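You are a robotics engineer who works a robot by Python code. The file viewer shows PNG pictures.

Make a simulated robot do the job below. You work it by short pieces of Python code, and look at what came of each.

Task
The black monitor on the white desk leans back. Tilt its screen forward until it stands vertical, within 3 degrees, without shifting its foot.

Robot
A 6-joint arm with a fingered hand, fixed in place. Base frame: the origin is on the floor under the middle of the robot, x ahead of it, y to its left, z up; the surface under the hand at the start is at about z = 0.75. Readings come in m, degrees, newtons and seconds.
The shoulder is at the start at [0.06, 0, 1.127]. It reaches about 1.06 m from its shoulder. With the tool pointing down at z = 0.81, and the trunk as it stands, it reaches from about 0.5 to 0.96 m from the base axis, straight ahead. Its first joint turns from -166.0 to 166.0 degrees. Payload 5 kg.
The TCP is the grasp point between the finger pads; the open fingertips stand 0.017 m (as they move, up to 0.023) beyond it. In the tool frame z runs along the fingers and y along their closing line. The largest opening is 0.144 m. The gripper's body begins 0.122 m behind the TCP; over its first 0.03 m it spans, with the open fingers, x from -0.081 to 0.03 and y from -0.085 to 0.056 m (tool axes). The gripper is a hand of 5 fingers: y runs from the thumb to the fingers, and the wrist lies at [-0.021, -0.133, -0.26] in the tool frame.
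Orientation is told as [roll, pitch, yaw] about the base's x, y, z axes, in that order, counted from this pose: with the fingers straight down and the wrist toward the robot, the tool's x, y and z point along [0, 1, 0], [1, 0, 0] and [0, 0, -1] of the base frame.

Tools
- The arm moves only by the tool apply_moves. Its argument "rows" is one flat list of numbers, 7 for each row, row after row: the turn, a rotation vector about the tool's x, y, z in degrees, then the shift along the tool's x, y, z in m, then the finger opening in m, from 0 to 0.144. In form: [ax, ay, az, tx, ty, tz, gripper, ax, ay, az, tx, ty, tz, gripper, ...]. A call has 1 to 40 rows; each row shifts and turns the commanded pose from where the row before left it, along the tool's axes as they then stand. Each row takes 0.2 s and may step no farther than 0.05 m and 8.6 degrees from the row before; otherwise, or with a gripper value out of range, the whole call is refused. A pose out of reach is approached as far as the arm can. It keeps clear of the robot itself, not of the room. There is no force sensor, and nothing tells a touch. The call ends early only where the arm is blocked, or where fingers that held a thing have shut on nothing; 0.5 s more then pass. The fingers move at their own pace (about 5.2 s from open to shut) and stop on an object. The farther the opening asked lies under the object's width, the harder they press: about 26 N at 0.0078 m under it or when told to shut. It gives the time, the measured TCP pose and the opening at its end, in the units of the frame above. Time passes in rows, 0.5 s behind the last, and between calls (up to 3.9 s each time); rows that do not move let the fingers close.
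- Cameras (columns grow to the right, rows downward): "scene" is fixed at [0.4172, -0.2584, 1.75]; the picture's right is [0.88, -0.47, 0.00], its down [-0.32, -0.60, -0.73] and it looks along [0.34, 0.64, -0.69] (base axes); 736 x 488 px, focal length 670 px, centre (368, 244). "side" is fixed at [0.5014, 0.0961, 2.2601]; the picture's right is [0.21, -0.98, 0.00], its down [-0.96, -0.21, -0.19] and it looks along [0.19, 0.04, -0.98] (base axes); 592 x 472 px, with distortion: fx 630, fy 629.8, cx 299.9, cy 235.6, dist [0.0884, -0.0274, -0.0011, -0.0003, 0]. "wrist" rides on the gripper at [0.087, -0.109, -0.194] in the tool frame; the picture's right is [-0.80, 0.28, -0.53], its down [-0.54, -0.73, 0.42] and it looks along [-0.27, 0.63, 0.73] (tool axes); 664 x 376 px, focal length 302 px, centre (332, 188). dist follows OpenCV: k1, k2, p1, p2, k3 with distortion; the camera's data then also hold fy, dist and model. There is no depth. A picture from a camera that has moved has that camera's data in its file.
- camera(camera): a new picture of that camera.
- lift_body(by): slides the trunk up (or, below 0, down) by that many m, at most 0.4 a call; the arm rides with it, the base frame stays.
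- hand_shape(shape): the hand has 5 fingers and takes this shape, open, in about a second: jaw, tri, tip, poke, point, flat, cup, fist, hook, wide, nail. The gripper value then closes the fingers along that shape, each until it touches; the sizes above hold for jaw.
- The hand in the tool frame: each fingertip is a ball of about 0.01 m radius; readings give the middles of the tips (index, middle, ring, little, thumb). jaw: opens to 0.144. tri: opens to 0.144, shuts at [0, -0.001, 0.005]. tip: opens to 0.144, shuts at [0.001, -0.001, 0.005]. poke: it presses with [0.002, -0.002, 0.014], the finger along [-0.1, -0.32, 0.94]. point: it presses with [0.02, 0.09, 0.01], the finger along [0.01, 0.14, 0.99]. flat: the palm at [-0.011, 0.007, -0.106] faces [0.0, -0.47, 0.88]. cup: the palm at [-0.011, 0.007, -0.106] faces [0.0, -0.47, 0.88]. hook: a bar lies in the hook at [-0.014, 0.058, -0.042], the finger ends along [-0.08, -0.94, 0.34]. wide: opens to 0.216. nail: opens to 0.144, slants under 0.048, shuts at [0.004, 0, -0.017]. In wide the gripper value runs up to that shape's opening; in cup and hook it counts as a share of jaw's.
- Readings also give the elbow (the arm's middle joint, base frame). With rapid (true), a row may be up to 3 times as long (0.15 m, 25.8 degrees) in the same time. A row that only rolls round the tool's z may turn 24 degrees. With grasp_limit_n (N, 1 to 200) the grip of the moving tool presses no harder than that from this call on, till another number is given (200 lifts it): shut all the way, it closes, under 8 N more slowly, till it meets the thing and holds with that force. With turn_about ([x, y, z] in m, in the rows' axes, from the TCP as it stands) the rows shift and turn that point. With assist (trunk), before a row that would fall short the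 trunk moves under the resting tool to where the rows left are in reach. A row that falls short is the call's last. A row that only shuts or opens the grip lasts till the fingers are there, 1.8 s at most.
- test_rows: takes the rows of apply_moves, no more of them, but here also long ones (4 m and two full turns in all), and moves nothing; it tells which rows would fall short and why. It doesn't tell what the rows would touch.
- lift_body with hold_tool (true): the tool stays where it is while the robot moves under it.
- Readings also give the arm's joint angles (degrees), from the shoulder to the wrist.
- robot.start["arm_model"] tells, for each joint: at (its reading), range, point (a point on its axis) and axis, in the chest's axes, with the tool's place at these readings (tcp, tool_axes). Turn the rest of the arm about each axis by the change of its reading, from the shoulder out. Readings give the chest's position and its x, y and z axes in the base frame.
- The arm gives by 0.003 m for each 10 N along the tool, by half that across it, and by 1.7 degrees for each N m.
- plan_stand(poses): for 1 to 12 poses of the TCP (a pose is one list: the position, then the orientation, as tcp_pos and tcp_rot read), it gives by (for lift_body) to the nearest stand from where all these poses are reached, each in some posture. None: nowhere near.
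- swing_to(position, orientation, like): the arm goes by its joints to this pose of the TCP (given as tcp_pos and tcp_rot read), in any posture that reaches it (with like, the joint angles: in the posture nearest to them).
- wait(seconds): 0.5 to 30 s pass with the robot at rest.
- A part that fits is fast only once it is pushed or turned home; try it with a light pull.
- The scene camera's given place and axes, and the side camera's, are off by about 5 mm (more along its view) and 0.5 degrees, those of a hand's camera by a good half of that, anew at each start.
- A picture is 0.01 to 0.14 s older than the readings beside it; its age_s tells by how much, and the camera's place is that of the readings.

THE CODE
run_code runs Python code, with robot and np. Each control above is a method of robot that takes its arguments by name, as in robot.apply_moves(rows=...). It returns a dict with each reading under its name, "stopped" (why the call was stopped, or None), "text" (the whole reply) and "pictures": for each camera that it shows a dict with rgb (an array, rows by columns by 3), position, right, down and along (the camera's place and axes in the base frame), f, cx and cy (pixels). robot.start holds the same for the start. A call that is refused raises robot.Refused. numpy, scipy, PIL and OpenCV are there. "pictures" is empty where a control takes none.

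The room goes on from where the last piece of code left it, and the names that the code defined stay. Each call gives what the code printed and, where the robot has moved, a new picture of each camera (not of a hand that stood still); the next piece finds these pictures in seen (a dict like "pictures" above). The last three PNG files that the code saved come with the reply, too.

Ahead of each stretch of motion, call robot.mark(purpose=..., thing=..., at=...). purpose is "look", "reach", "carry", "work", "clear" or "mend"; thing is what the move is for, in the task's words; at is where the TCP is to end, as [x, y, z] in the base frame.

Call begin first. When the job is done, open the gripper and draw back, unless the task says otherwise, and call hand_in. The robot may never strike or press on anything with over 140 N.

Request:
begin()

```text
The code runs in /workdir/runs/start0.
clock: 0.0
tcp_pos: [0.4922, 0.195, 1.3483]
tcp_rot: [0.0, 0.0, 0.0]
width: 0.1438
shape: jaw
fingertips: [[0.0091, 0.0805, 0.0047], [-0.0164, 0.0826, 0.006], [-0.0387, 0.0829, 0.0003], [-0.0612, 0.0797, -0.0261], [-0.0006, -0.0828, 0.003]]
joint angles: [-29.8, -13.7, 0.0, 90.7, -42.7, 84.0, 6.6]
elbow: [0.0204, -0.0239, 1.4787]
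trunk travel left (down, up): [-0.536, 0.054]
chest position: [-0.0008, 0.0012, 1.1256]
chest axes: [[1.0, -0.0002, -0.0003], [0.0002, 1.0, -0.0008], [0.0003, 0.0008, 1.0]]
at 0 s; pictures: scene, wrist, side
```

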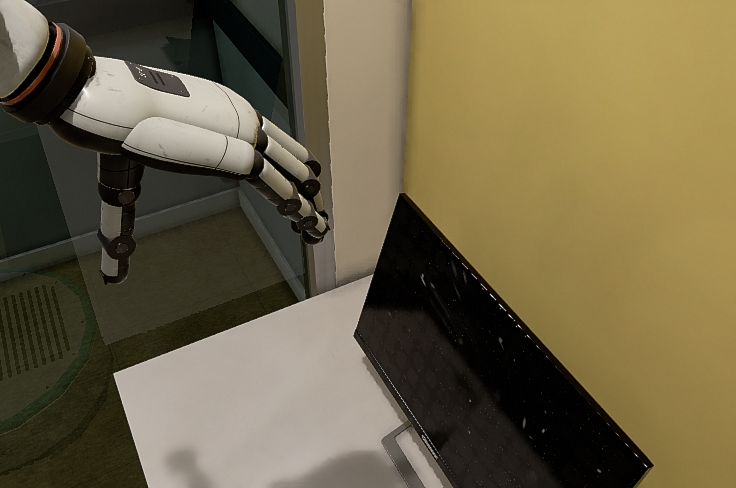

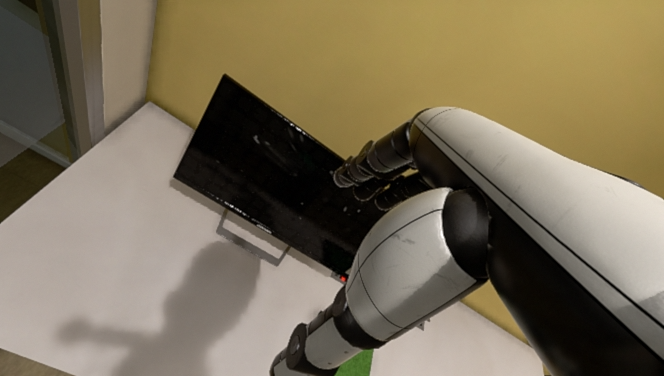

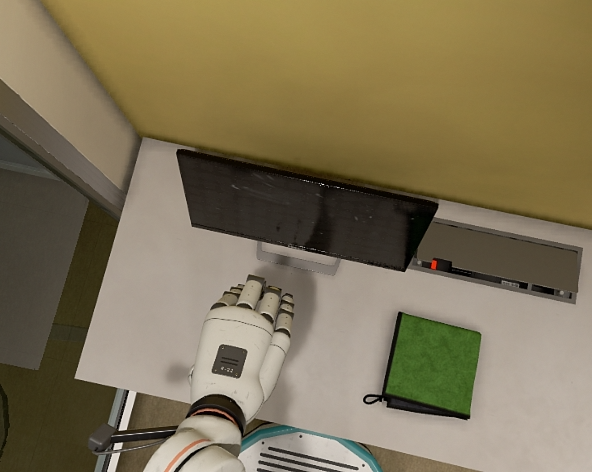

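```python
import numpy as np, cv2
from PIL import Image
S=robot.start
print(S.keys())
for k,p in S['pictures'].items():
    print(k,{a:(b if a!='rgb' else b.shape) for a,b in p.items()})
print(S['arm_model'])
def crop(p,box,sc,name,gain=1,gamma=1.0):
    im=p['rgb'][box[1]:box[3],box[0]:box[2]].astype(float)/255
    im=np.clip(im*gain,0,1)**gamma
    im=cv2.resize((im*255).astype(np.uint8),None,fx=sc,fy=sc,interpolation=cv2.INTER_CUBIC)
    Image.fromarray(im).save(name)
P=S['pictures']
crop(P['scene'],(330,170,690,488),3,'a.png',gamma=0.55)
crop(P['side'],(160,130,460,300),4,'b.png',gamma=0.55)
crop(P['wrist'],(150,55,400,305),4,'c.png',gamma=0.55)
```

```text
dict_keys(['stopped', 'text', 'clock', 'tcp_pos', 'tcp_rot', 'width', 'shape', 'fingertips', 'joint angles', 'elbow', 'trunk travel left (down, up)', 'chest position', 'chest axes', 'pictures', 'arm_model'])
scene {'position': array([ 0.4172, -0.2584,  1.75  ]), 'right': array([ 0.8813, -0.4726,  0.    ]), 'down': array([-0.3243, -0.6047, -0.7274]), 'along': array([ 0.3438,  0.6411, -0.6862]), 'f': 670.4, 'cx': 368.0, 'cy': 244.0, 'age_s': 0.116, 'rgb': (488, 736, 3)}
wrist {'position': array([0.3827, 0.2805, 1.5406]), 'right': array([ 0.2855, -0.7959,  0.5338]), 'down': array([-0.7256, -0.5434, -0.4222]), 'along': array([ 0.6261, -0.2667, -0.7327]), 'f': 301.6, 'cx': 332.0, 'cy': 188.0, 'age_s': 0.039, 'rgb': (376, 664, 3)}
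side {'position': array([0.5014, 0.0961, 2.2601]), 'right': array([ 0.2123, -0.9772,  0.    ]), 'down': array([-0.959 , -0.2084, -0.1922]), 'along': array([ 0.1878,  0.0408, -0.9814]), 'f': 630.0, 'cx': 299.9, 'cy': 235.6, 'fy': 629.8, 'dist': array([ 0.0884, -0.0274, -0.0011, -0.0003,  0.    ]), 'model': 'radial', 'age_s': 0.111, 'rgb': (472, 592, 3)}
{'at': [-29.79, -13.74, 0.0, 90.72, -42.69, 83.97, 6.61], 'range': [[-164.0, 164.0], [-84.0, 118.0], [0.0, 0.0], [2.0, 147.0], [-164.0, 164.0], [-164.0, 164.0], [-172.0, 172.0]], 'point': [[0.0597, -0.0007, -0.1714], [0.0596, -0.0009, 0.0003], [0.0377, -0.0135, 0.1033], [0.0196, -0.024, 0.3531], [0.1229, 0.0351, 0.4209], [0.3588, 0.1701, 0.484], [0.4009, 0.1702, 0.4281]], 'axis': [[0.0003, 0.0008, -1.0], [-0.4968, 0.8679, 0.0005], [0.0, 0.0, 0.0], [-0.4968, 0.8679, 0.0005], [0.8455, 0.4838, 0.2259], [0.2217, 0.8605, -0.4586], [0.6021, 0.0006, -0.7984]], 'slides': [False, False, False, False, False, False, False], 'tcp': [0.4922, 0.1916, 0.2238], 'tool_axes': [[0.0001, 1.0, 0.0008], [1.0, -0.0001, 0.0004], [0.0004, 0.0008, -1.0]]}
at 0 s; pictures: a.png, b.png, c.png
```

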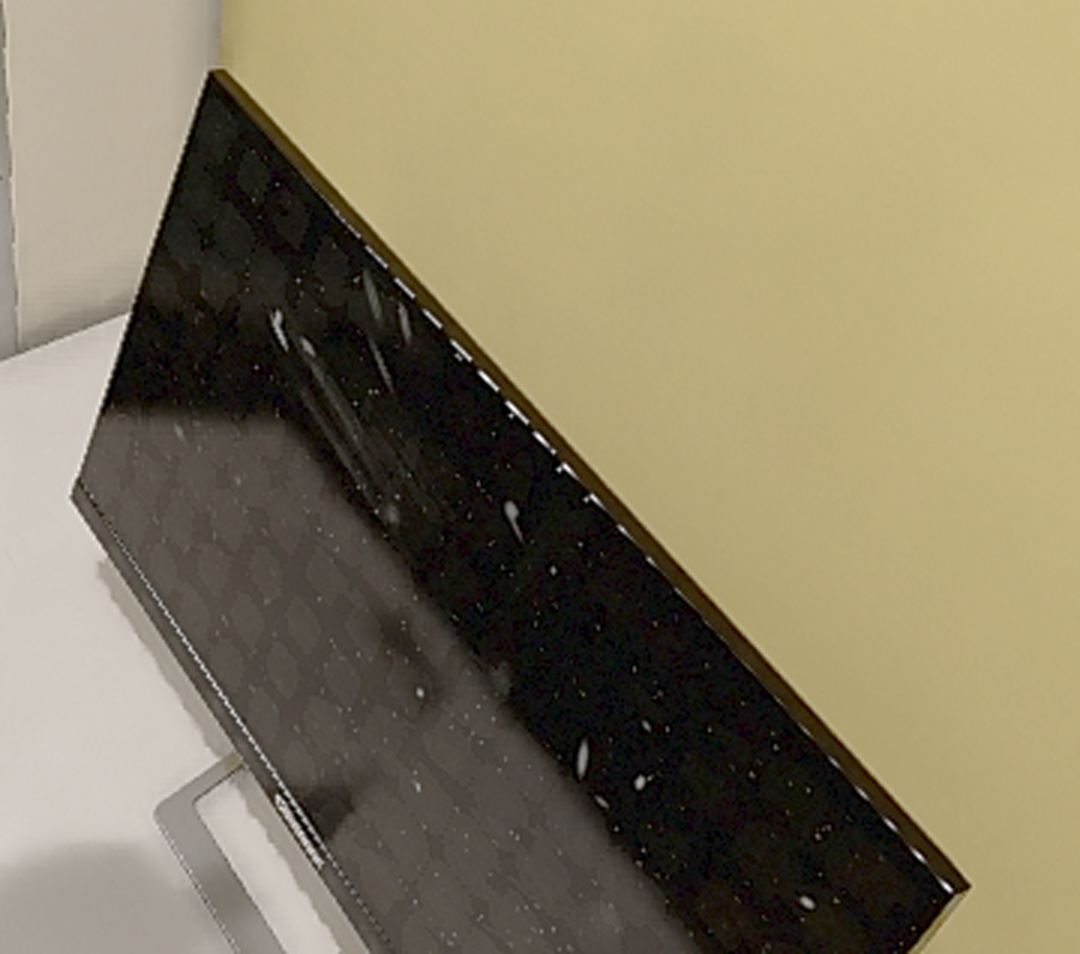

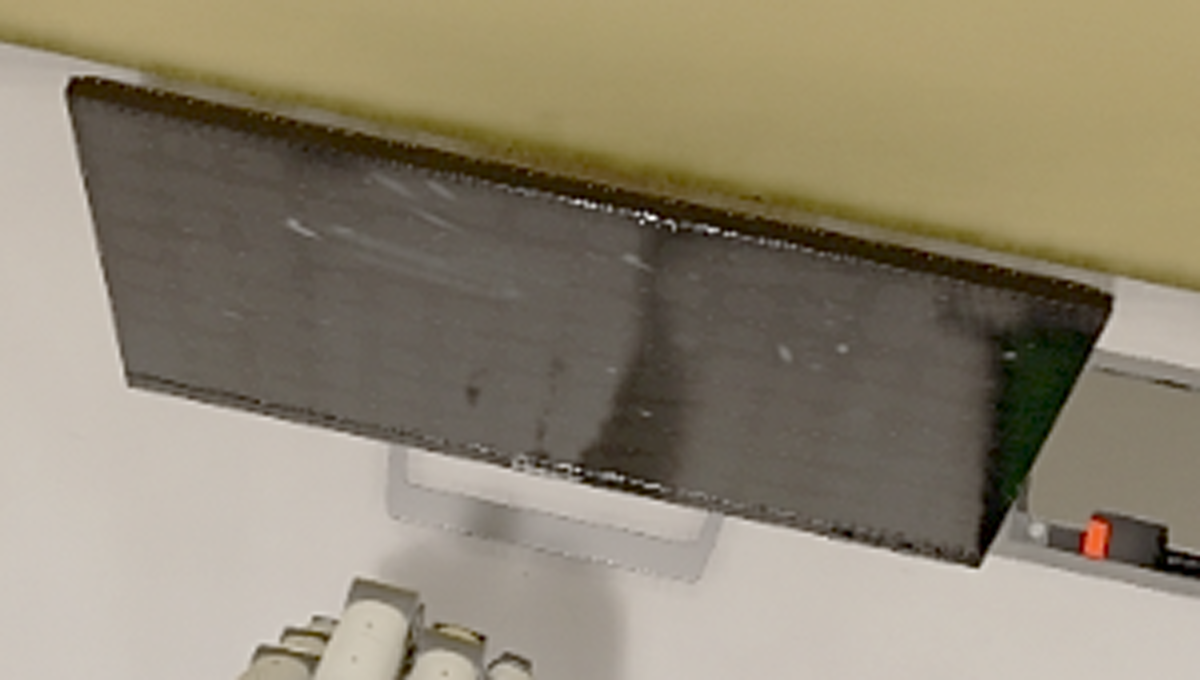

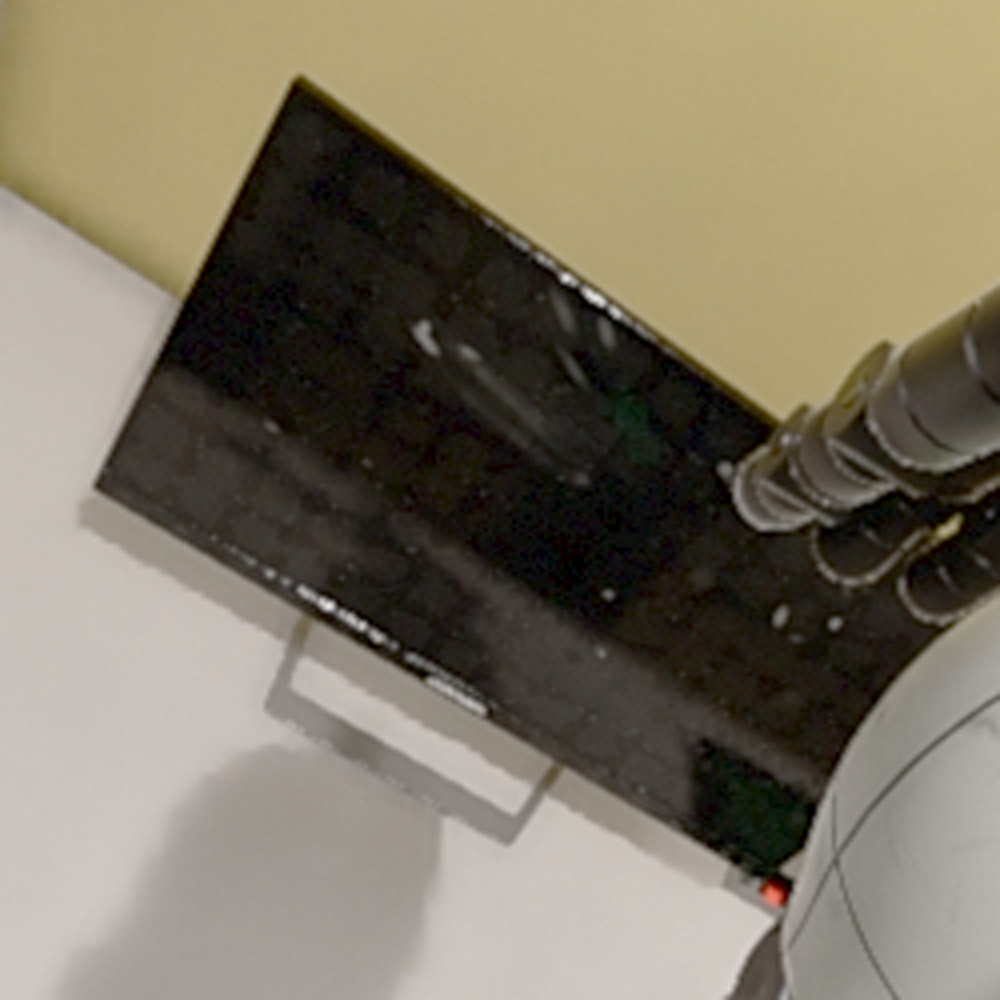

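```python
from scipy.optimize import least_squares
from scipy.spatial.transform import Rotation as Rot
np.set_printoptions(precision=4,suppress=True)
def ray(p,uv):
    K=np.array([[p['f'],0,p['cx']],[0,p.get('fy',p['f']),p['cy']],[0,0,1]])
    d=np.array(p.get('dist',np.zeros(5)),float)
    x,y=cv2.undistortPoints(np.array([[uv]],float),K,d)[0,0]
    v=x*p['right']+y*p['down']+p['along']
    return np.array(p['position']),v/np.linalg.norm(v)
def proj(p,X):
    X=np.atleast_2d(X)-p['position']
    c=np.stack([X@p['right'],X@p['down'],X@p['along']],1)
    x=c[:,0]/c[:,2];y=c[:,1]/c[:,2]
    k1,k2,p1,p2,k3=p.get('dist',np.zeros(5))
    r2=x*x+y*y;g=1+k1*r2+k2*r2**2+k3*r2**3
    xd=x*g+2*p1*x*y+p2*(r2+2*x*x);yd=y*g+p1*(r2+2*y*y)+2*p2*x*y
    return np.stack([p['f']*xd+p['cx'],p.get('fy',p['f'])*yd+p['cy']],1)
def tri(obs,P=P):
    A=np.zeros((3,3));b=np.zeros(3)
    for k,uv in obs.items():
        o,v=ray(P[k],uv);M=np.eye(3)-np.outer(v,v);A+=M;b+=M@o
    X=np.linalg.solve(A,b)
    return X,{k:(proj(P[k],X)[0]-uv).round(1) for k,uv in obs.items()}
def onz(p,uv,z):
    o,v=ray(p,uv);return o+v*(z-o[2])/v[2]
sc=lambda x,y:(330+x/3,170+y/3)
sd=lambda x,y:(160+x/4,130+y/4)
wr=lambda x,y:(150+x/4,55+y/4)
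O={'TL':dict(scene=sc(210,73),side=sd(66,93),wrist=wr(296,79)),
'BL':dict(scene=sc(71,496),side=sd(128,387),wrist=wr(94,487)),
'TR':dict(scene=sc(955,895),side=sd(1110,314)),
'TRb':dict(scene=sc(970,886),side=sd(1113,296)),
'TLb':dict(scene=sc(224,68),side=sd(72,76)),
'BR':dict(side=sd(979,568),wrist=wr(768,878)),
'footL':dict(scene=sc(154,812),side=sd(387,517),wrist=wr(264,710)),
'footR':dict(side=sd(697,583),wrist=wr(510,846)),
'deskFL':dict(scene=(113,374),side=(75,378)),
'deskBL':dict(side=(143,137),wrist=(149,101)),
'spot':dict(scene=sc(511,510),side=sd(631,260),wrist=wr(725,469)),
'spot2':dict(scene=sc(641,782),side=sd(843,349),wrist=wr(835,624)),
'spot3':dict(scene=sc(419,692),side=sd(611,370),wrist=wr(608,595)),
'spot4':dict(scene=sc(277,318),side=sd(292,222),wrist=wr(422,329)),
}
X={}
for n,o in O.items():
    X[n],e=tri(o);print(n,X[n],e)
for a,b in(('TL','BL'),('TR','BR'),('TL','TR'),('BL','BR')):
    d=X[a]-X[b];print(a,b,d,np.linalg.norm(d),np.degrees(np.arctan2(d[0],d[2])))
```

```text
TL [0.8259 0.4046 1.1166] {'scene': array([-0.6,  0.9]), 'side': array([ 0.2, -0.1]), 'wrist': array([ 0.1, -0.9])}
BL [0.7416 0.4028 0.835 ] {'scene': array([-1. ,  1.2]), 'side': array([-0.,  0.]), 'wrist': array([ 0.5, -1.1])}
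TR [ 0.8238 -0.095   1.1224] {'scene': array([-1.2, -0.1]), 'side': array([ 0.5, -0.4])}
TRb [ 0.8326 -0.0948  1.1203] {'scene': array([-0.5, -0.1]), 'side': array([ 0.2, -0.1])}
TLb [0.8338 0.4034 1.1194] {'scene': array([-0.2,  0. ]), 'side': array([ 0.1, -0.1])}
BR [ 0.7409 -0.0951  0.8406] {'side': array([0.1, 0.2]), 'wrist': array([-0.1, -0.2])}
footL [0.712  0.2489 0.7436] {'scene': array([-1.3,  1.2]), 'side': array([0.2, 0.1]), 'wrist': array([ 0.3, -1.1])}
footR [0.7121 0.056  0.7403] {'side': array([0.2, 0.4]), 'wrist': array([-0.1, -0.4])}
deskFL [0.3517 0.5965 0.7448] {'scene': array([ 0.3, -0.1]), 'side': array([-0.1,  0.2])}
deskBL [0.9594 0.6043 0.7264] {'side': array([-0.4, -0.1]), 'wrist': array([0.4, 0.2])}
spot [0.8117 0.1287 1.0836] {'scene': array([-1. ,  1.8]), 'side': array([-0.2, -0. ]), 'wrist': array([ 0.5, -1.1])}
spot2 [0.7999 0.0177 1.0428] {'scene': array([-1.1,  1.9]), 'side': array([-0.1,  0.2]), 'wrist': array([ 0.3, -1.2])}
spot3 [0.7801 0.1292 0.9719] {'scene': array([-0.7,  1.4]), 'side': array([-0. ,  0.4]), 'wrist': array([ 0.2, -1.2])}
spot4 [0.8038 0.298  1.0482] {'scene': array([-0.7,  1.6]), 'side': array([-0.1,  0.2]), 'wrist': array([ 0.3, -1.4])}
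TL BL [0.0843 0.0018 0.2816] 0.29399812438433226 16.662742377182855
TR BR [0.0829 0.0001 0.2818] 0.29373015395382074 16.38826429605342
TL TR [ 0.0021  0.4996 -0.0058] 0.4996623422551072 160.315904689859
BL BR [ 0.0006  0.4979 -0.0056] 0.4979574303116013 173.43981259267534
at 0 s; pictures: none, as the robot has not moved
```

```python
R0=np.array([[0,1,0],[1,0,0],[0,0,-1.]]).T
cur=np.array(S['tcp_pos'])
def rows_for(pts,grips,start):
    rows=[];p=np.array(start)
    for q,g in zip(pts,grips):
        d=R0.T@(q-p);rows+=[0,0,0,*map(float,d),float(g)];p=q
    return rows
def bez(C,n,ease=True):
    C=np.array(C);t=np.linspace(0,1,400)[:,None]
    B=(1-t)**3*C[0]+3*(1-t)**2*t*C[1]+3*(1-t)*t*t*C[2]+t**3*C[3]
    s=np.r_[0,np.cumsum(np.linalg.norm(np.diff(B,axis=0),axis=1))];s/=s[-1]
    u=np.linspace(0,1,n+1)[1:]
    if ease:u=0.8*(3*u*u-2*u**3)+0.2*u
    return np.stack([np.interp(u,s,B[:,i]) for i in range(3)],1)
goal=np.array([0.822,0.164,1.103])
pts=bez([cur,[0.70,0.175,1.29],[0.835,0.164,1.26],goal],18)
print(pts)
rows=rows_for(pts,[0.07]*18,cur)
print(robot.test_rows(rows=rows+[0,0,0,0,-0.05,0,0.07]*2)['text'])
# wall / desk back edge
for uv in [(143,137),(445,199),(590,230)]:
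    print(onz(P['side'],uv,0.74))
crop(P['scene'],(600,420,680,488),12,'a.png',gamma=0.55)
```

```text
[[0.5002 0.1942 1.3461]
 [0.5139 0.1929 1.3422]
 [0.5326 0.1911 1.337 ]
 [0.5557 0.189  1.3305]
 [0.5823 0.1864 1.3229]
 [0.6117 0.1837 1.3142]
 [0.6431 0.1808 1.3042]
 [0.6755 0.1778 1.2927]
 [0.708  0.1749 1.2792]
 [0.7392 0.1721 1.2631]
 [0.7675 0.1695 1.2436]
 [0.7909 0.1674 1.2204]
 [0.8076 0.1658 1.1947]
 [0.8173 0.1648 1.1687]
 [0.8217 0.1643 1.1451]
 [0.8228 0.1641 1.1256]
 [0.8226 0.164  1.1113]
 [0.822  0.164  1.103 ]]
every row is in reach
fingertips at the last pose, as now bent (base frame): [[0.804, 0.171, 1.1], [0.805, 0.146, 1.099], [0.806, 0.123, 1.105], [0.803, 0.101, 1.131], [0.64, 0.162, 1.102]]
[0.9554 0.5987 0.74  ]
[ 0.9587 -0.172   0.74  ]
[ 0.9546 -0.5246  0.74  ]
at 0 s; pictures: scene, wrist, side, a.png
```

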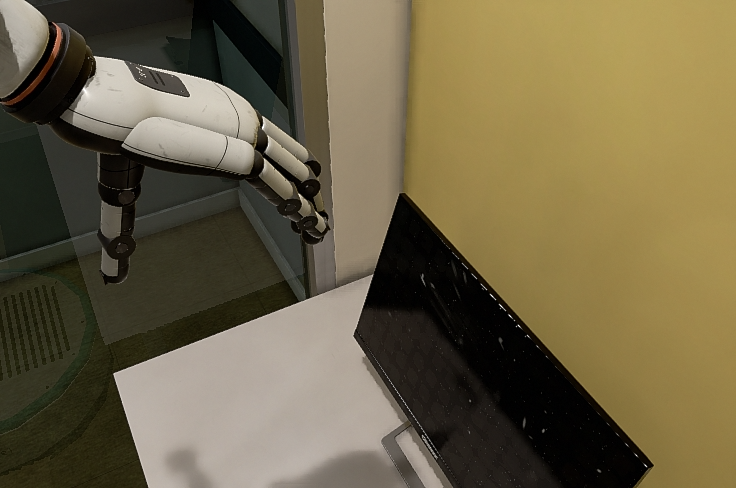

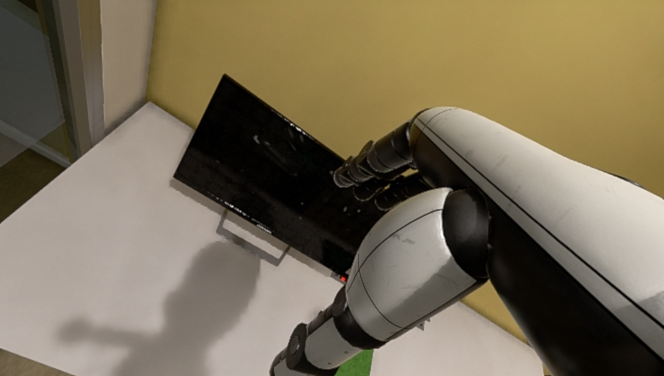

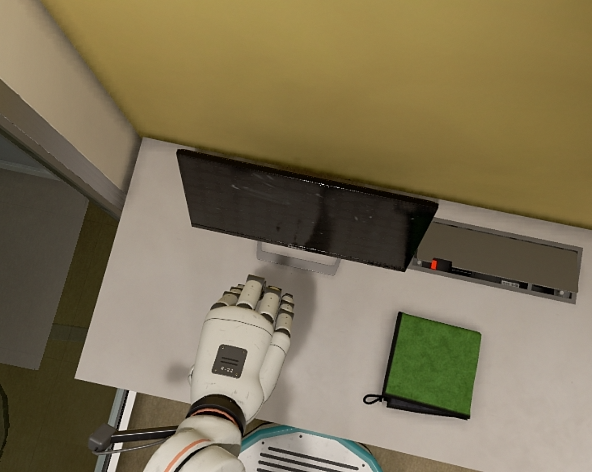

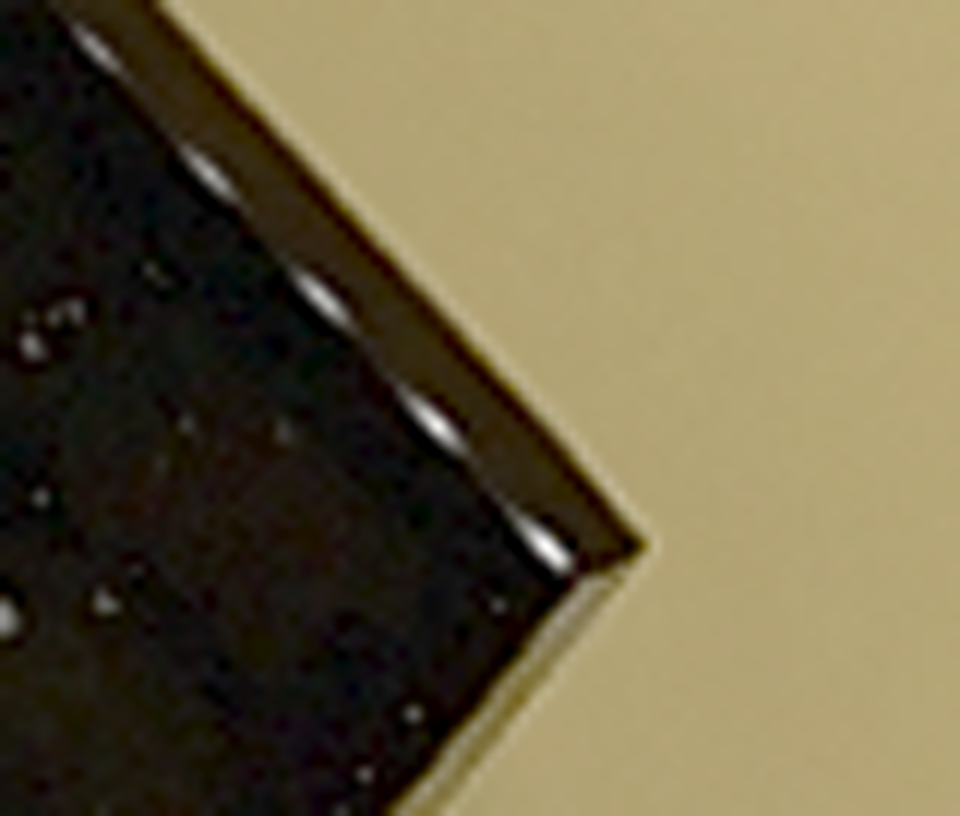

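```python
robot.mark(purpose="reach",thing="top edge of the black monitor's screen",at=goal.tolist())
r=robot.apply_moves(rows=rows)
print(r['text'])
```

```text
clock: 4.7
tcp_pos: [0.8218, 0.1609, 1.1045]
tcp_rot: [-0.1, 0.1, 0.0]
width: 0.0698
shape: jaw
fingertips: [[0.0087, 0.0456, 0.0061], [-0.0162, 0.0448, 0.0046], [-0.0391, 0.0458, 0.0005], [-0.0599, 0.0493, -0.0179], [0.0004, -0.0462, 0.0043]]
joint angles: [-12.5, 34.2, 0.0, 65.6, -24.5, 51.7, 4.2]
elbow: [0.2882, 0.0533, 1.3978]
joints allow a turn about the tool's z of: [60.0, -60.0]
trunk travel left (down, up): [-0.536, 0.054]
chest position: [0.0025, 0.0019, 1.1264]
chest axes: [[1.0, 0.0, -0.0015], [0.0, 1.0, -0.0008], [0.0015, 0.0008, 1.0]]
at 5 s; pictures: scene, wrist, side
```

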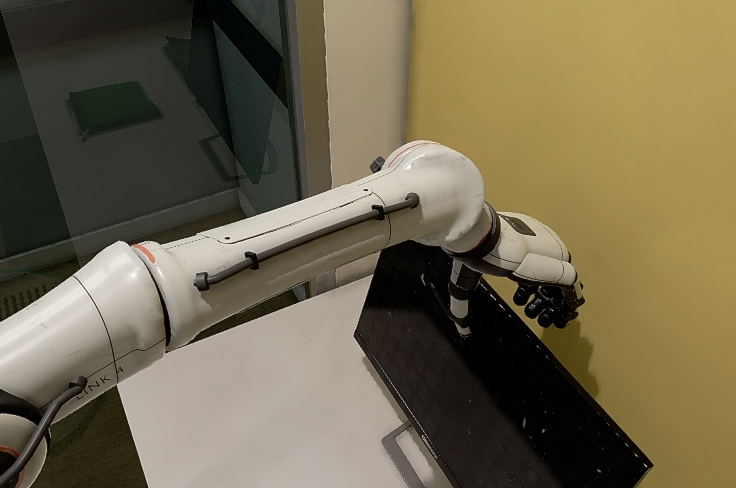

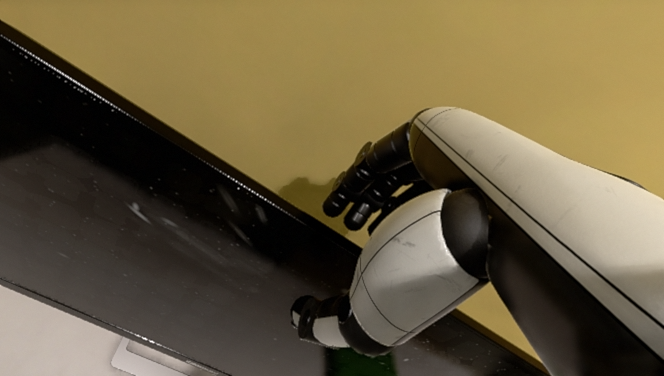

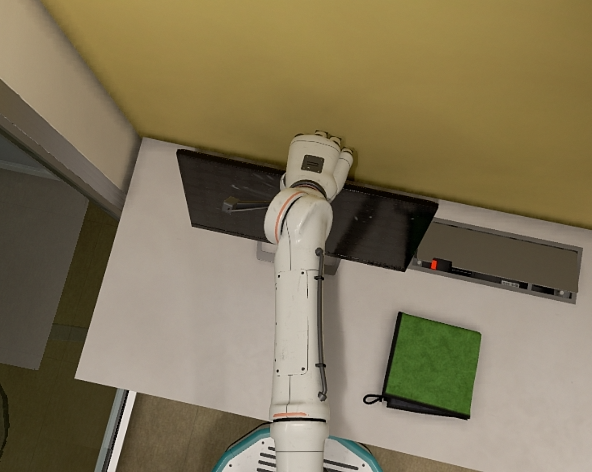

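```python
P1={k:dict(v) for k,v in seen.items()}; r1=r
from scipy.ndimage import map_coordinates, gaussian_filter
def corners(q,W,H,T):
    x,y,z,t,yaw=q;t=np.radians(t);Rz=Rot.from_euler('z',yaw,degrees=True).as_matrix()
    u=Rz@np.array([np.sin(t),0,np.cos(t)]);n=Rz@np.array([np.cos(t),0,-np.sin(t)]);l=Rz@np.array([0,1,0.])
    b=np.array([x,y,z]);c=dict(BL=b+l*W/2,BR=b-l*W/2)
    c['TL']=c['BL']+H*u;c['TR']=c['BR']+H*u
    for k in list(c):c[k+'b']=c[k]+T*n
    return c
q0=[0.741,0.154,0.838,16.5,0];dims=(0.499,0.294,0.01)
def tips(r):
    R=Rot.from_euler('xyz',r['tcp_rot'],degrees=True).as_matrix()@R0
    return np.array(r['tcp_pos'])+np.array(r['fingertips'])@R.T
def overlay(p,c,name,extra=None,pts2=None,s=2):
    im=((p['rgb']/255.)**0.6*255).astype(np.uint8);im=cv2.resize(im,None,fx=s,fy=s,interpolation=cv2.INTER_CUBIC)
    for a,b,col in[('BL','BR',(255,0,0)),('BL','TL',(255,0,0)),('BR','TR',(255,0,0)),('TL','TR',(255,0,0)),('TLb','TRb',(0,0,255))]:
        L=np.linspace(c[a],c[b],40)
        L=L[(L-p['position'])@p['along']>0.03]
        for uv in proj(p,L)*s: cv2.circle(im,(int(uv[0]),int(uv[1])),1,col,-1)
    if extra is not None:
        for uv in proj(p,extra)*s: cv2.circle(im,(int(uv[0]),int(uv[1])),3,(0,255,0),-1)
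    if pts2 is not None:
        for uv in pts2*s: cv2.circle(im,(int(uv[0]),int(uv[1])),1,(0,255,255),-1)
    Image.fromarray(im).save(name)
c=corners(q0,*dims)
for k,n in zip(P1,'abc'):overlay(P1[k],c,n+'.png',np.vstack([tips(r),X['footL'],X['footR'],X['spot4']]))
print(tips(r))
```

```text
[[0.8674 0.1696 1.0983]
 [0.8666 0.1447 1.0999]
 [0.8676 0.1218 1.104 ]
 [0.8711 0.101  1.1224]
 [0.7756 0.1613 1.1003]]
at 5 s; pictures: a.png, b.png, c.png
```

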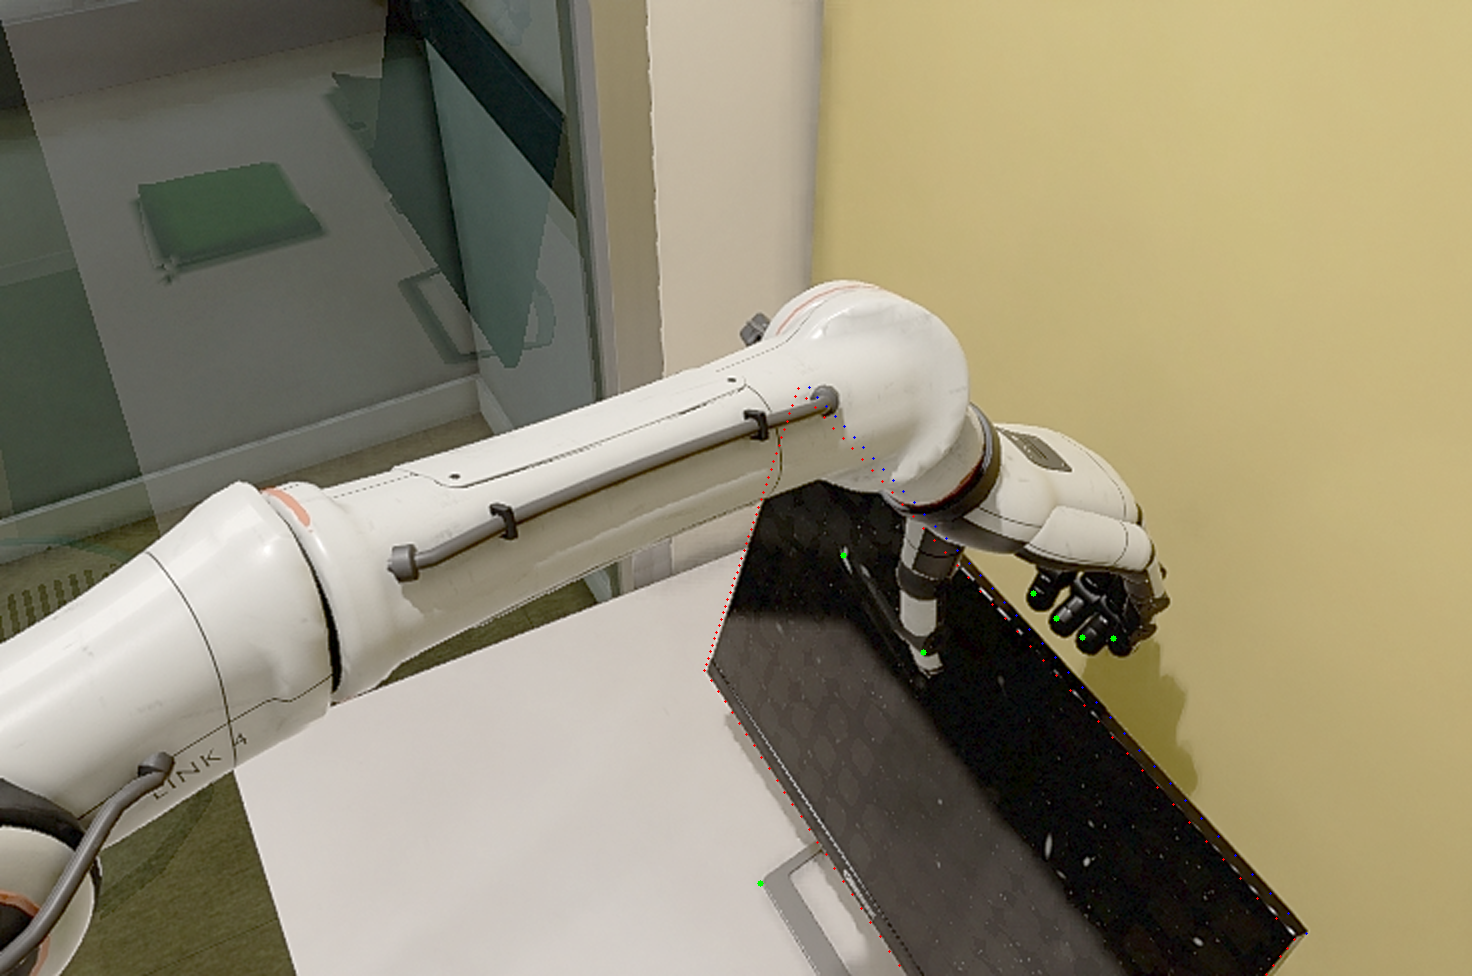

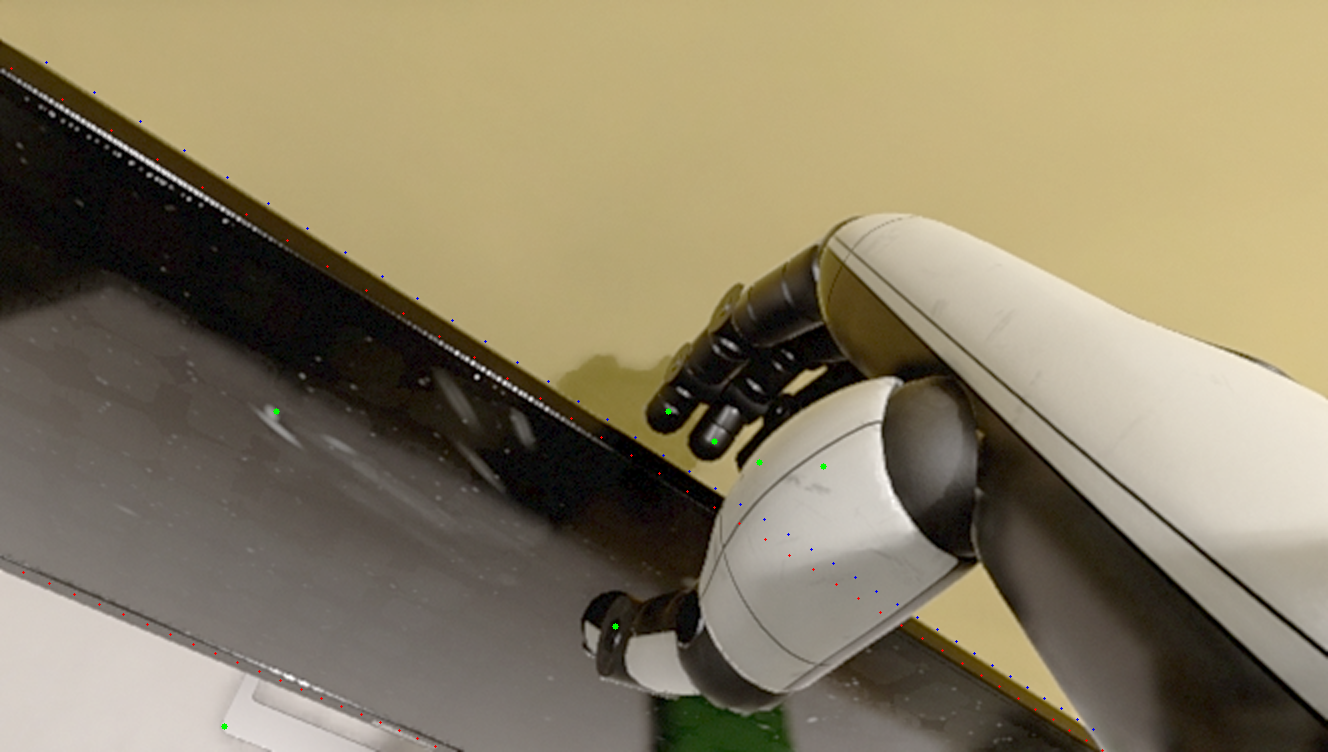

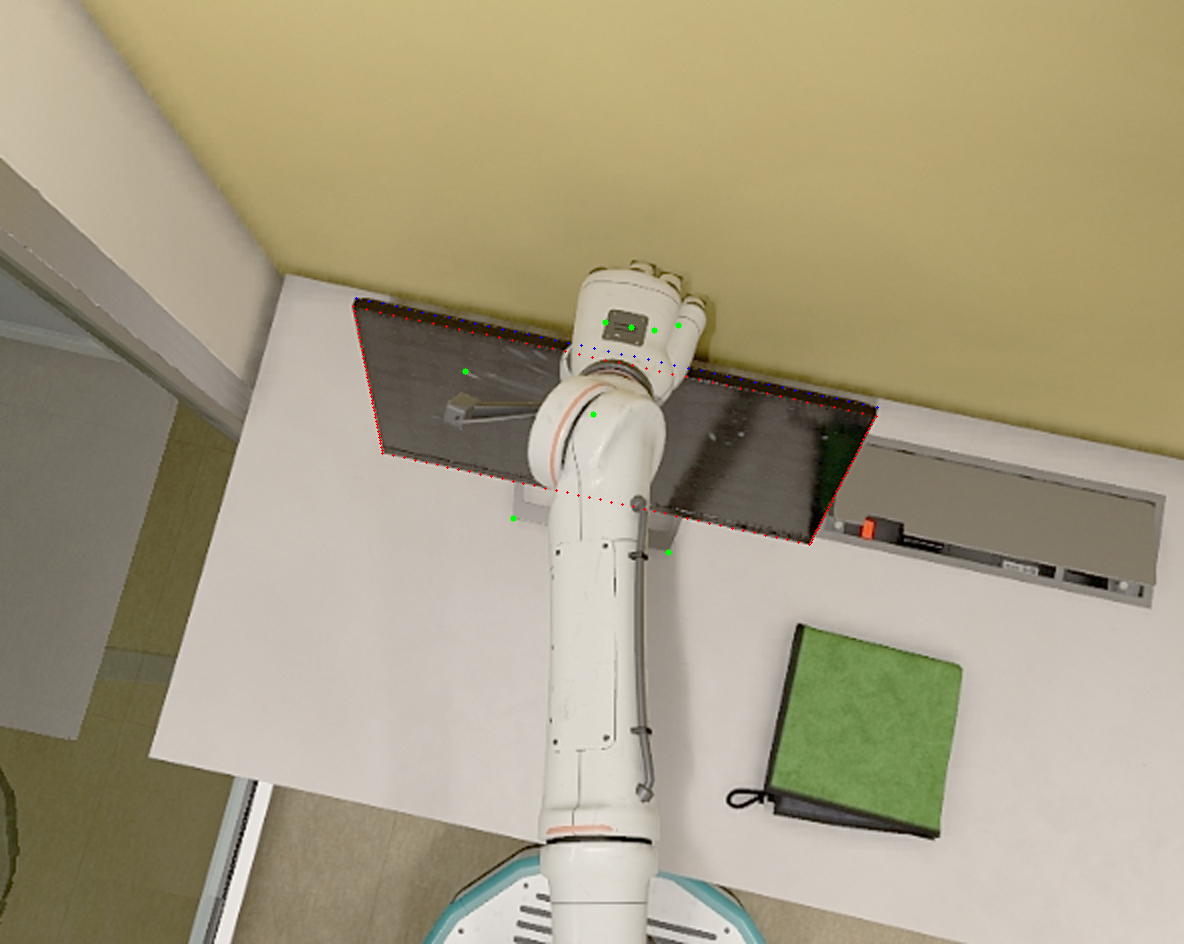

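```python
steps=[0.005,0.008,0.007,0.005,0.004,0.003,0.003,0.003,0.003,0.003,0.003,0.003]
end=np.array(r['tcp_pos'])+[-sum(steps),0,0]
robot.mark(purpose="work",thing="black monitor's screen",at=end.tolist())
rows=[]
for s in steps: rows+=[0,0,0,0,-s,0,0.07]
r=robot.apply_moves(rows=rows)
print(r['text'])
```

```text
clock: 7.5
tcp_pos: [0.7738, 0.1608, 1.1052]
tcp_rot: [-0.2, -0.1, 0.2]
width: 0.0705
shape: jaw
fingertips: [[0.0094, 0.0444, 0.004], [-0.0162, 0.0448, 0.0046], [-0.0395, 0.0453, -0.0002], [-0.0599, 0.0493, -0.0179], [0.0004, -0.0462, 0.0043]]
joint angles: [-13.5, 25.4, 0.0, 78.7, -24.9, 46.7, 8.3]
elbow: [0.2395, 0.043, 1.4308]
joints allow a turn about the tool's z of: [80.0, -80.0]
trunk travel left (down, up): [-0.536, 0.054]
chest position: [0.0028, 0.0019, 1.1264]
chest axes: [[1.0, 0.0, -0.0018], [0.0, 1.0, -0.0008], [0.0018, 0.0008, 1.0]]
at 7 s; pictures: scene, wrist, side
```

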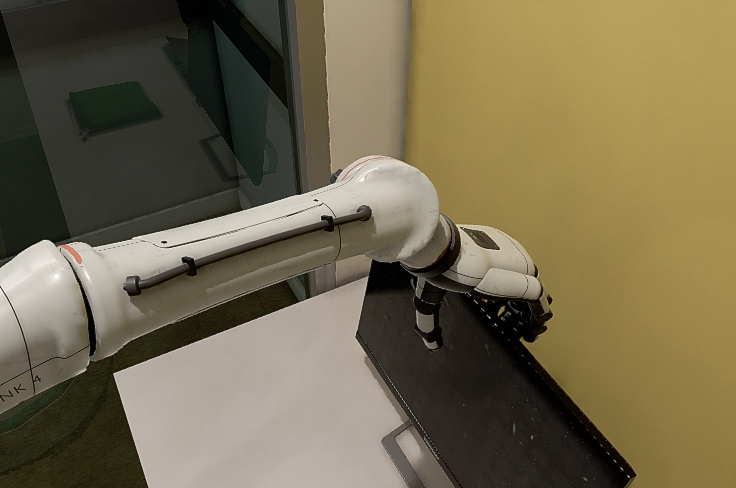

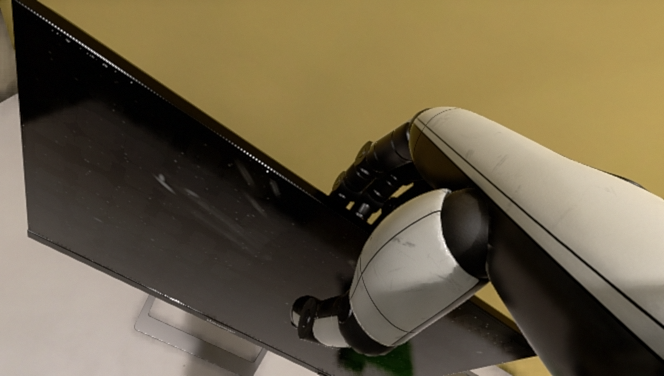

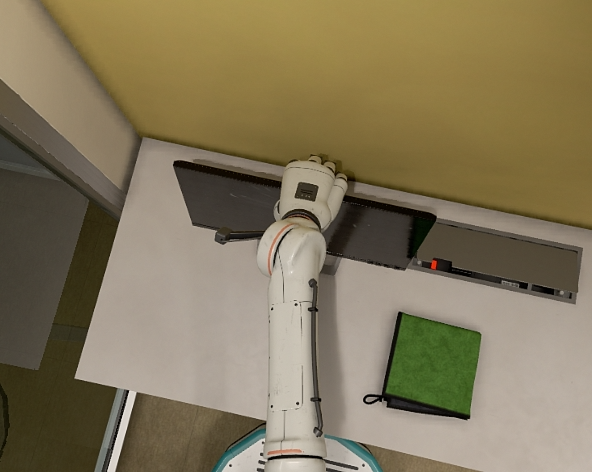

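```python
P2={k:dict(v) for k,v in seen.items()}; r2=r
EDG=[('BL','BR'),('BL','TL'),('BR','TR'),('TLb','TRb')]
def adj(p,d):
    q=dict(p);A=np.stack([p['right'],p['down'],p['along']],1)
    B=A@Rot.from_rotvec(np.radians(d[:3])).as_matrix()
    q['right'],q['down'],q['along']=B.T;q['position']=p['position']+A@d[3:6];return q
def find_edges(p,c,rad=5):
    g=gaussian_filter(p['rgb'].astype(float).mean(2),0.6);h,w=g.shape;out=[]
    cen=proj(p,(c['BL']+c['TRb'])/2)[0]
    for a,b in EDG:
        for t in np.linspace(0.03,0.97,60):
            Xp=c[a]*(1-t)+c[b]*t
            if (Xp-p['position'])@p['along']<0.05:continue
            uv=proj(p,Xp)[0];tn=proj(p,Xp+(c[b]-c[a])*0.01)[0]-uv;tn/=np.linalg.norm(tn);n=np.array([-tn[1],tn[0]])
            if n@(uv-cen)<0:n=-n
            if not(8<uv[0]<w-8 and 8<uv[1]<h-8):continue
            s=np.arange(-rad-2,rad+2.01,0.1);L=uv+s[:,None]*n-0.5
            v=map_coordinates(g,[L[:,1],L[:,0]],order=1);d=v[20:]-v[:-20];i=np.argmax(d)+10
            if i<20 or i>len(s)-21:continue
            lo,hi=v[i-20],v[i+20]
            if lo>75 or hi-lo<45:continue
            seg=v[i-20:i+21];j=np.argmax(seg>(lo+hi)/2)
            out.append((a,b,uv+s[i-20+j]*n))
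    return out
def edge_res(p,c,E):
    res=[]
    K=np.array([[p['f'],0,p['cx']],[0,p.get('fy',p['f']),p['cy']],[0,0,1]])
    A=np.stack([p['right'],p['down'],p['along']],1)
    for a,b in EDG:
        U=np.array([e[2] for e in E if e[0]==a and e[1]==b])
        if len(U)==0:continue
        xy=cv2.undistortPoints(U[:,None,:],K,np.array(p.get('dist',np.zeros(5)),float))[:,0]
        l=np.cross(A.T@(c[a]-p['position']),A.T@(c[b]-p['position']));l/=np.linalg.norm(l[:2])
        res.append((xy@l[:2]+l[2])*p['f'])
    return np.concatenate(res) if res else np.zeros(0)
cams=['scene','side','wrist']
def bundle(PS,qs,dims,D,iters=(6,3,2)):
    for rad in iters:
        E=[{k:find_edges(adj(Pk[k],D[i]),corners(q,*dims),rad) for i,k in enumerate(cams)} for Pk,q in zip(PS,qs)]
        n=len(PS)
        def un(v):return v[:5*n].reshape(n,5),v[5*n:5*n+3],v[5*n+3:].reshape(3,6)
        def f(v):
            qs,dims,D=un(v);res=[]
            for Pk,q,Ek in zip(PS,qs,E):
                c=corners(q,*dims)
                for i,k in enumerate(cams):
                    e=edge_res(adj(Pk[k],D[i]),c,Ek[k])
                    res.append(np.sign(e)*np.sqrt(np.log1p((e/0.5)**2))*0.5)
            res+= [(D[:,:3]/np.array([[.4],[.4],[.25]])).ravel(),(D[:,3:]/np.array([[.005],[.005],[.003]])).ravel()]
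            return np.concatenate(res)
        o=least_squares(f,np.r_[np.ravel(qs),dims,np.ravel(D)],x_scale='jac',max_nfev=60)
        qs,dims,D=un(o.x)
    print('median res',np.median(abs(o.fun)),len(o.fun))
    return qs,dims,D,E
qs,dims,D,E=bundle([P,P1,P2],[q0,q0,[0.745,0.154,0.836,11.5,0]],dims,np.zeros((3,6)))
print(qs,dims,D,sep='\n')
def hinge(qa,qb):
    dt=np.radians(qb[3]-qa[3]);M=np.array([[np.cos(dt),np.sin(dt)],[-np.sin(dt),np.cos(dt)]])
    return np.linalg.solve(np.eye(2)-M,qb[[0,2]]-M@qa[[0,2]])
print('hinge',hinge(qs[0],qs[2]),hinge(qs[1],qs[2]))
overlay(adj(P2['wrist'],D[2]),corners(qs[2],*dims),'a.png',tips(r),np.array([e[2] for e in E[2]['wrist']]))
def footcmp(Pn,name):
    a=[cv2.resize(Q['scene']['rgb'][410:488,370:450],None,fx=7,fy=7,interpolation=cv2.INTER_CUBIC) for Q in (P,Pn)]
    Image.fromarray(np.hstack(a+[np.clip(128+2*(a[1].astype(int)-a[0]),0,255).astype(np.uint8)])).save(name)
footcmp(P2,'b.png')
a=[cv2.resize(np.clip(Q['scene']['rgb'][20:200,160:300]*3.,0,255).astype(np.uint8),None,fx=5,fy=5,interpolation=cv2.INTER_CUBIC) for Q in (P1,P2)]
Image.fromarray(np.hstack(a)).save('c.png')
```

```text
median res 0.096289356081277 1278
[[ 0.7407  0.1531  0.8356 15.6567 -0.0245]
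 [ 0.7405  0.1533  0.8362 15.6751 -0.1156]
 [ 0.7444  0.1532  0.8295 10.156  -0.0645]]
[0.4986 0.2926 0.0181]
[[-0.0787  0.094   0.0258 -0.0042 -0.0018  0.0018]
 [-0.0075 -0.1018  0.0289  0.003   0.0007 -0.0006]
 [ 0.0978  0.1192  0.1851  0.0005 -0.0004  0.0009]]
hinge [0.8062 0.8713] [0.8116 0.8732]
at 7 s; pictures: a.png, b.png, c.png
```

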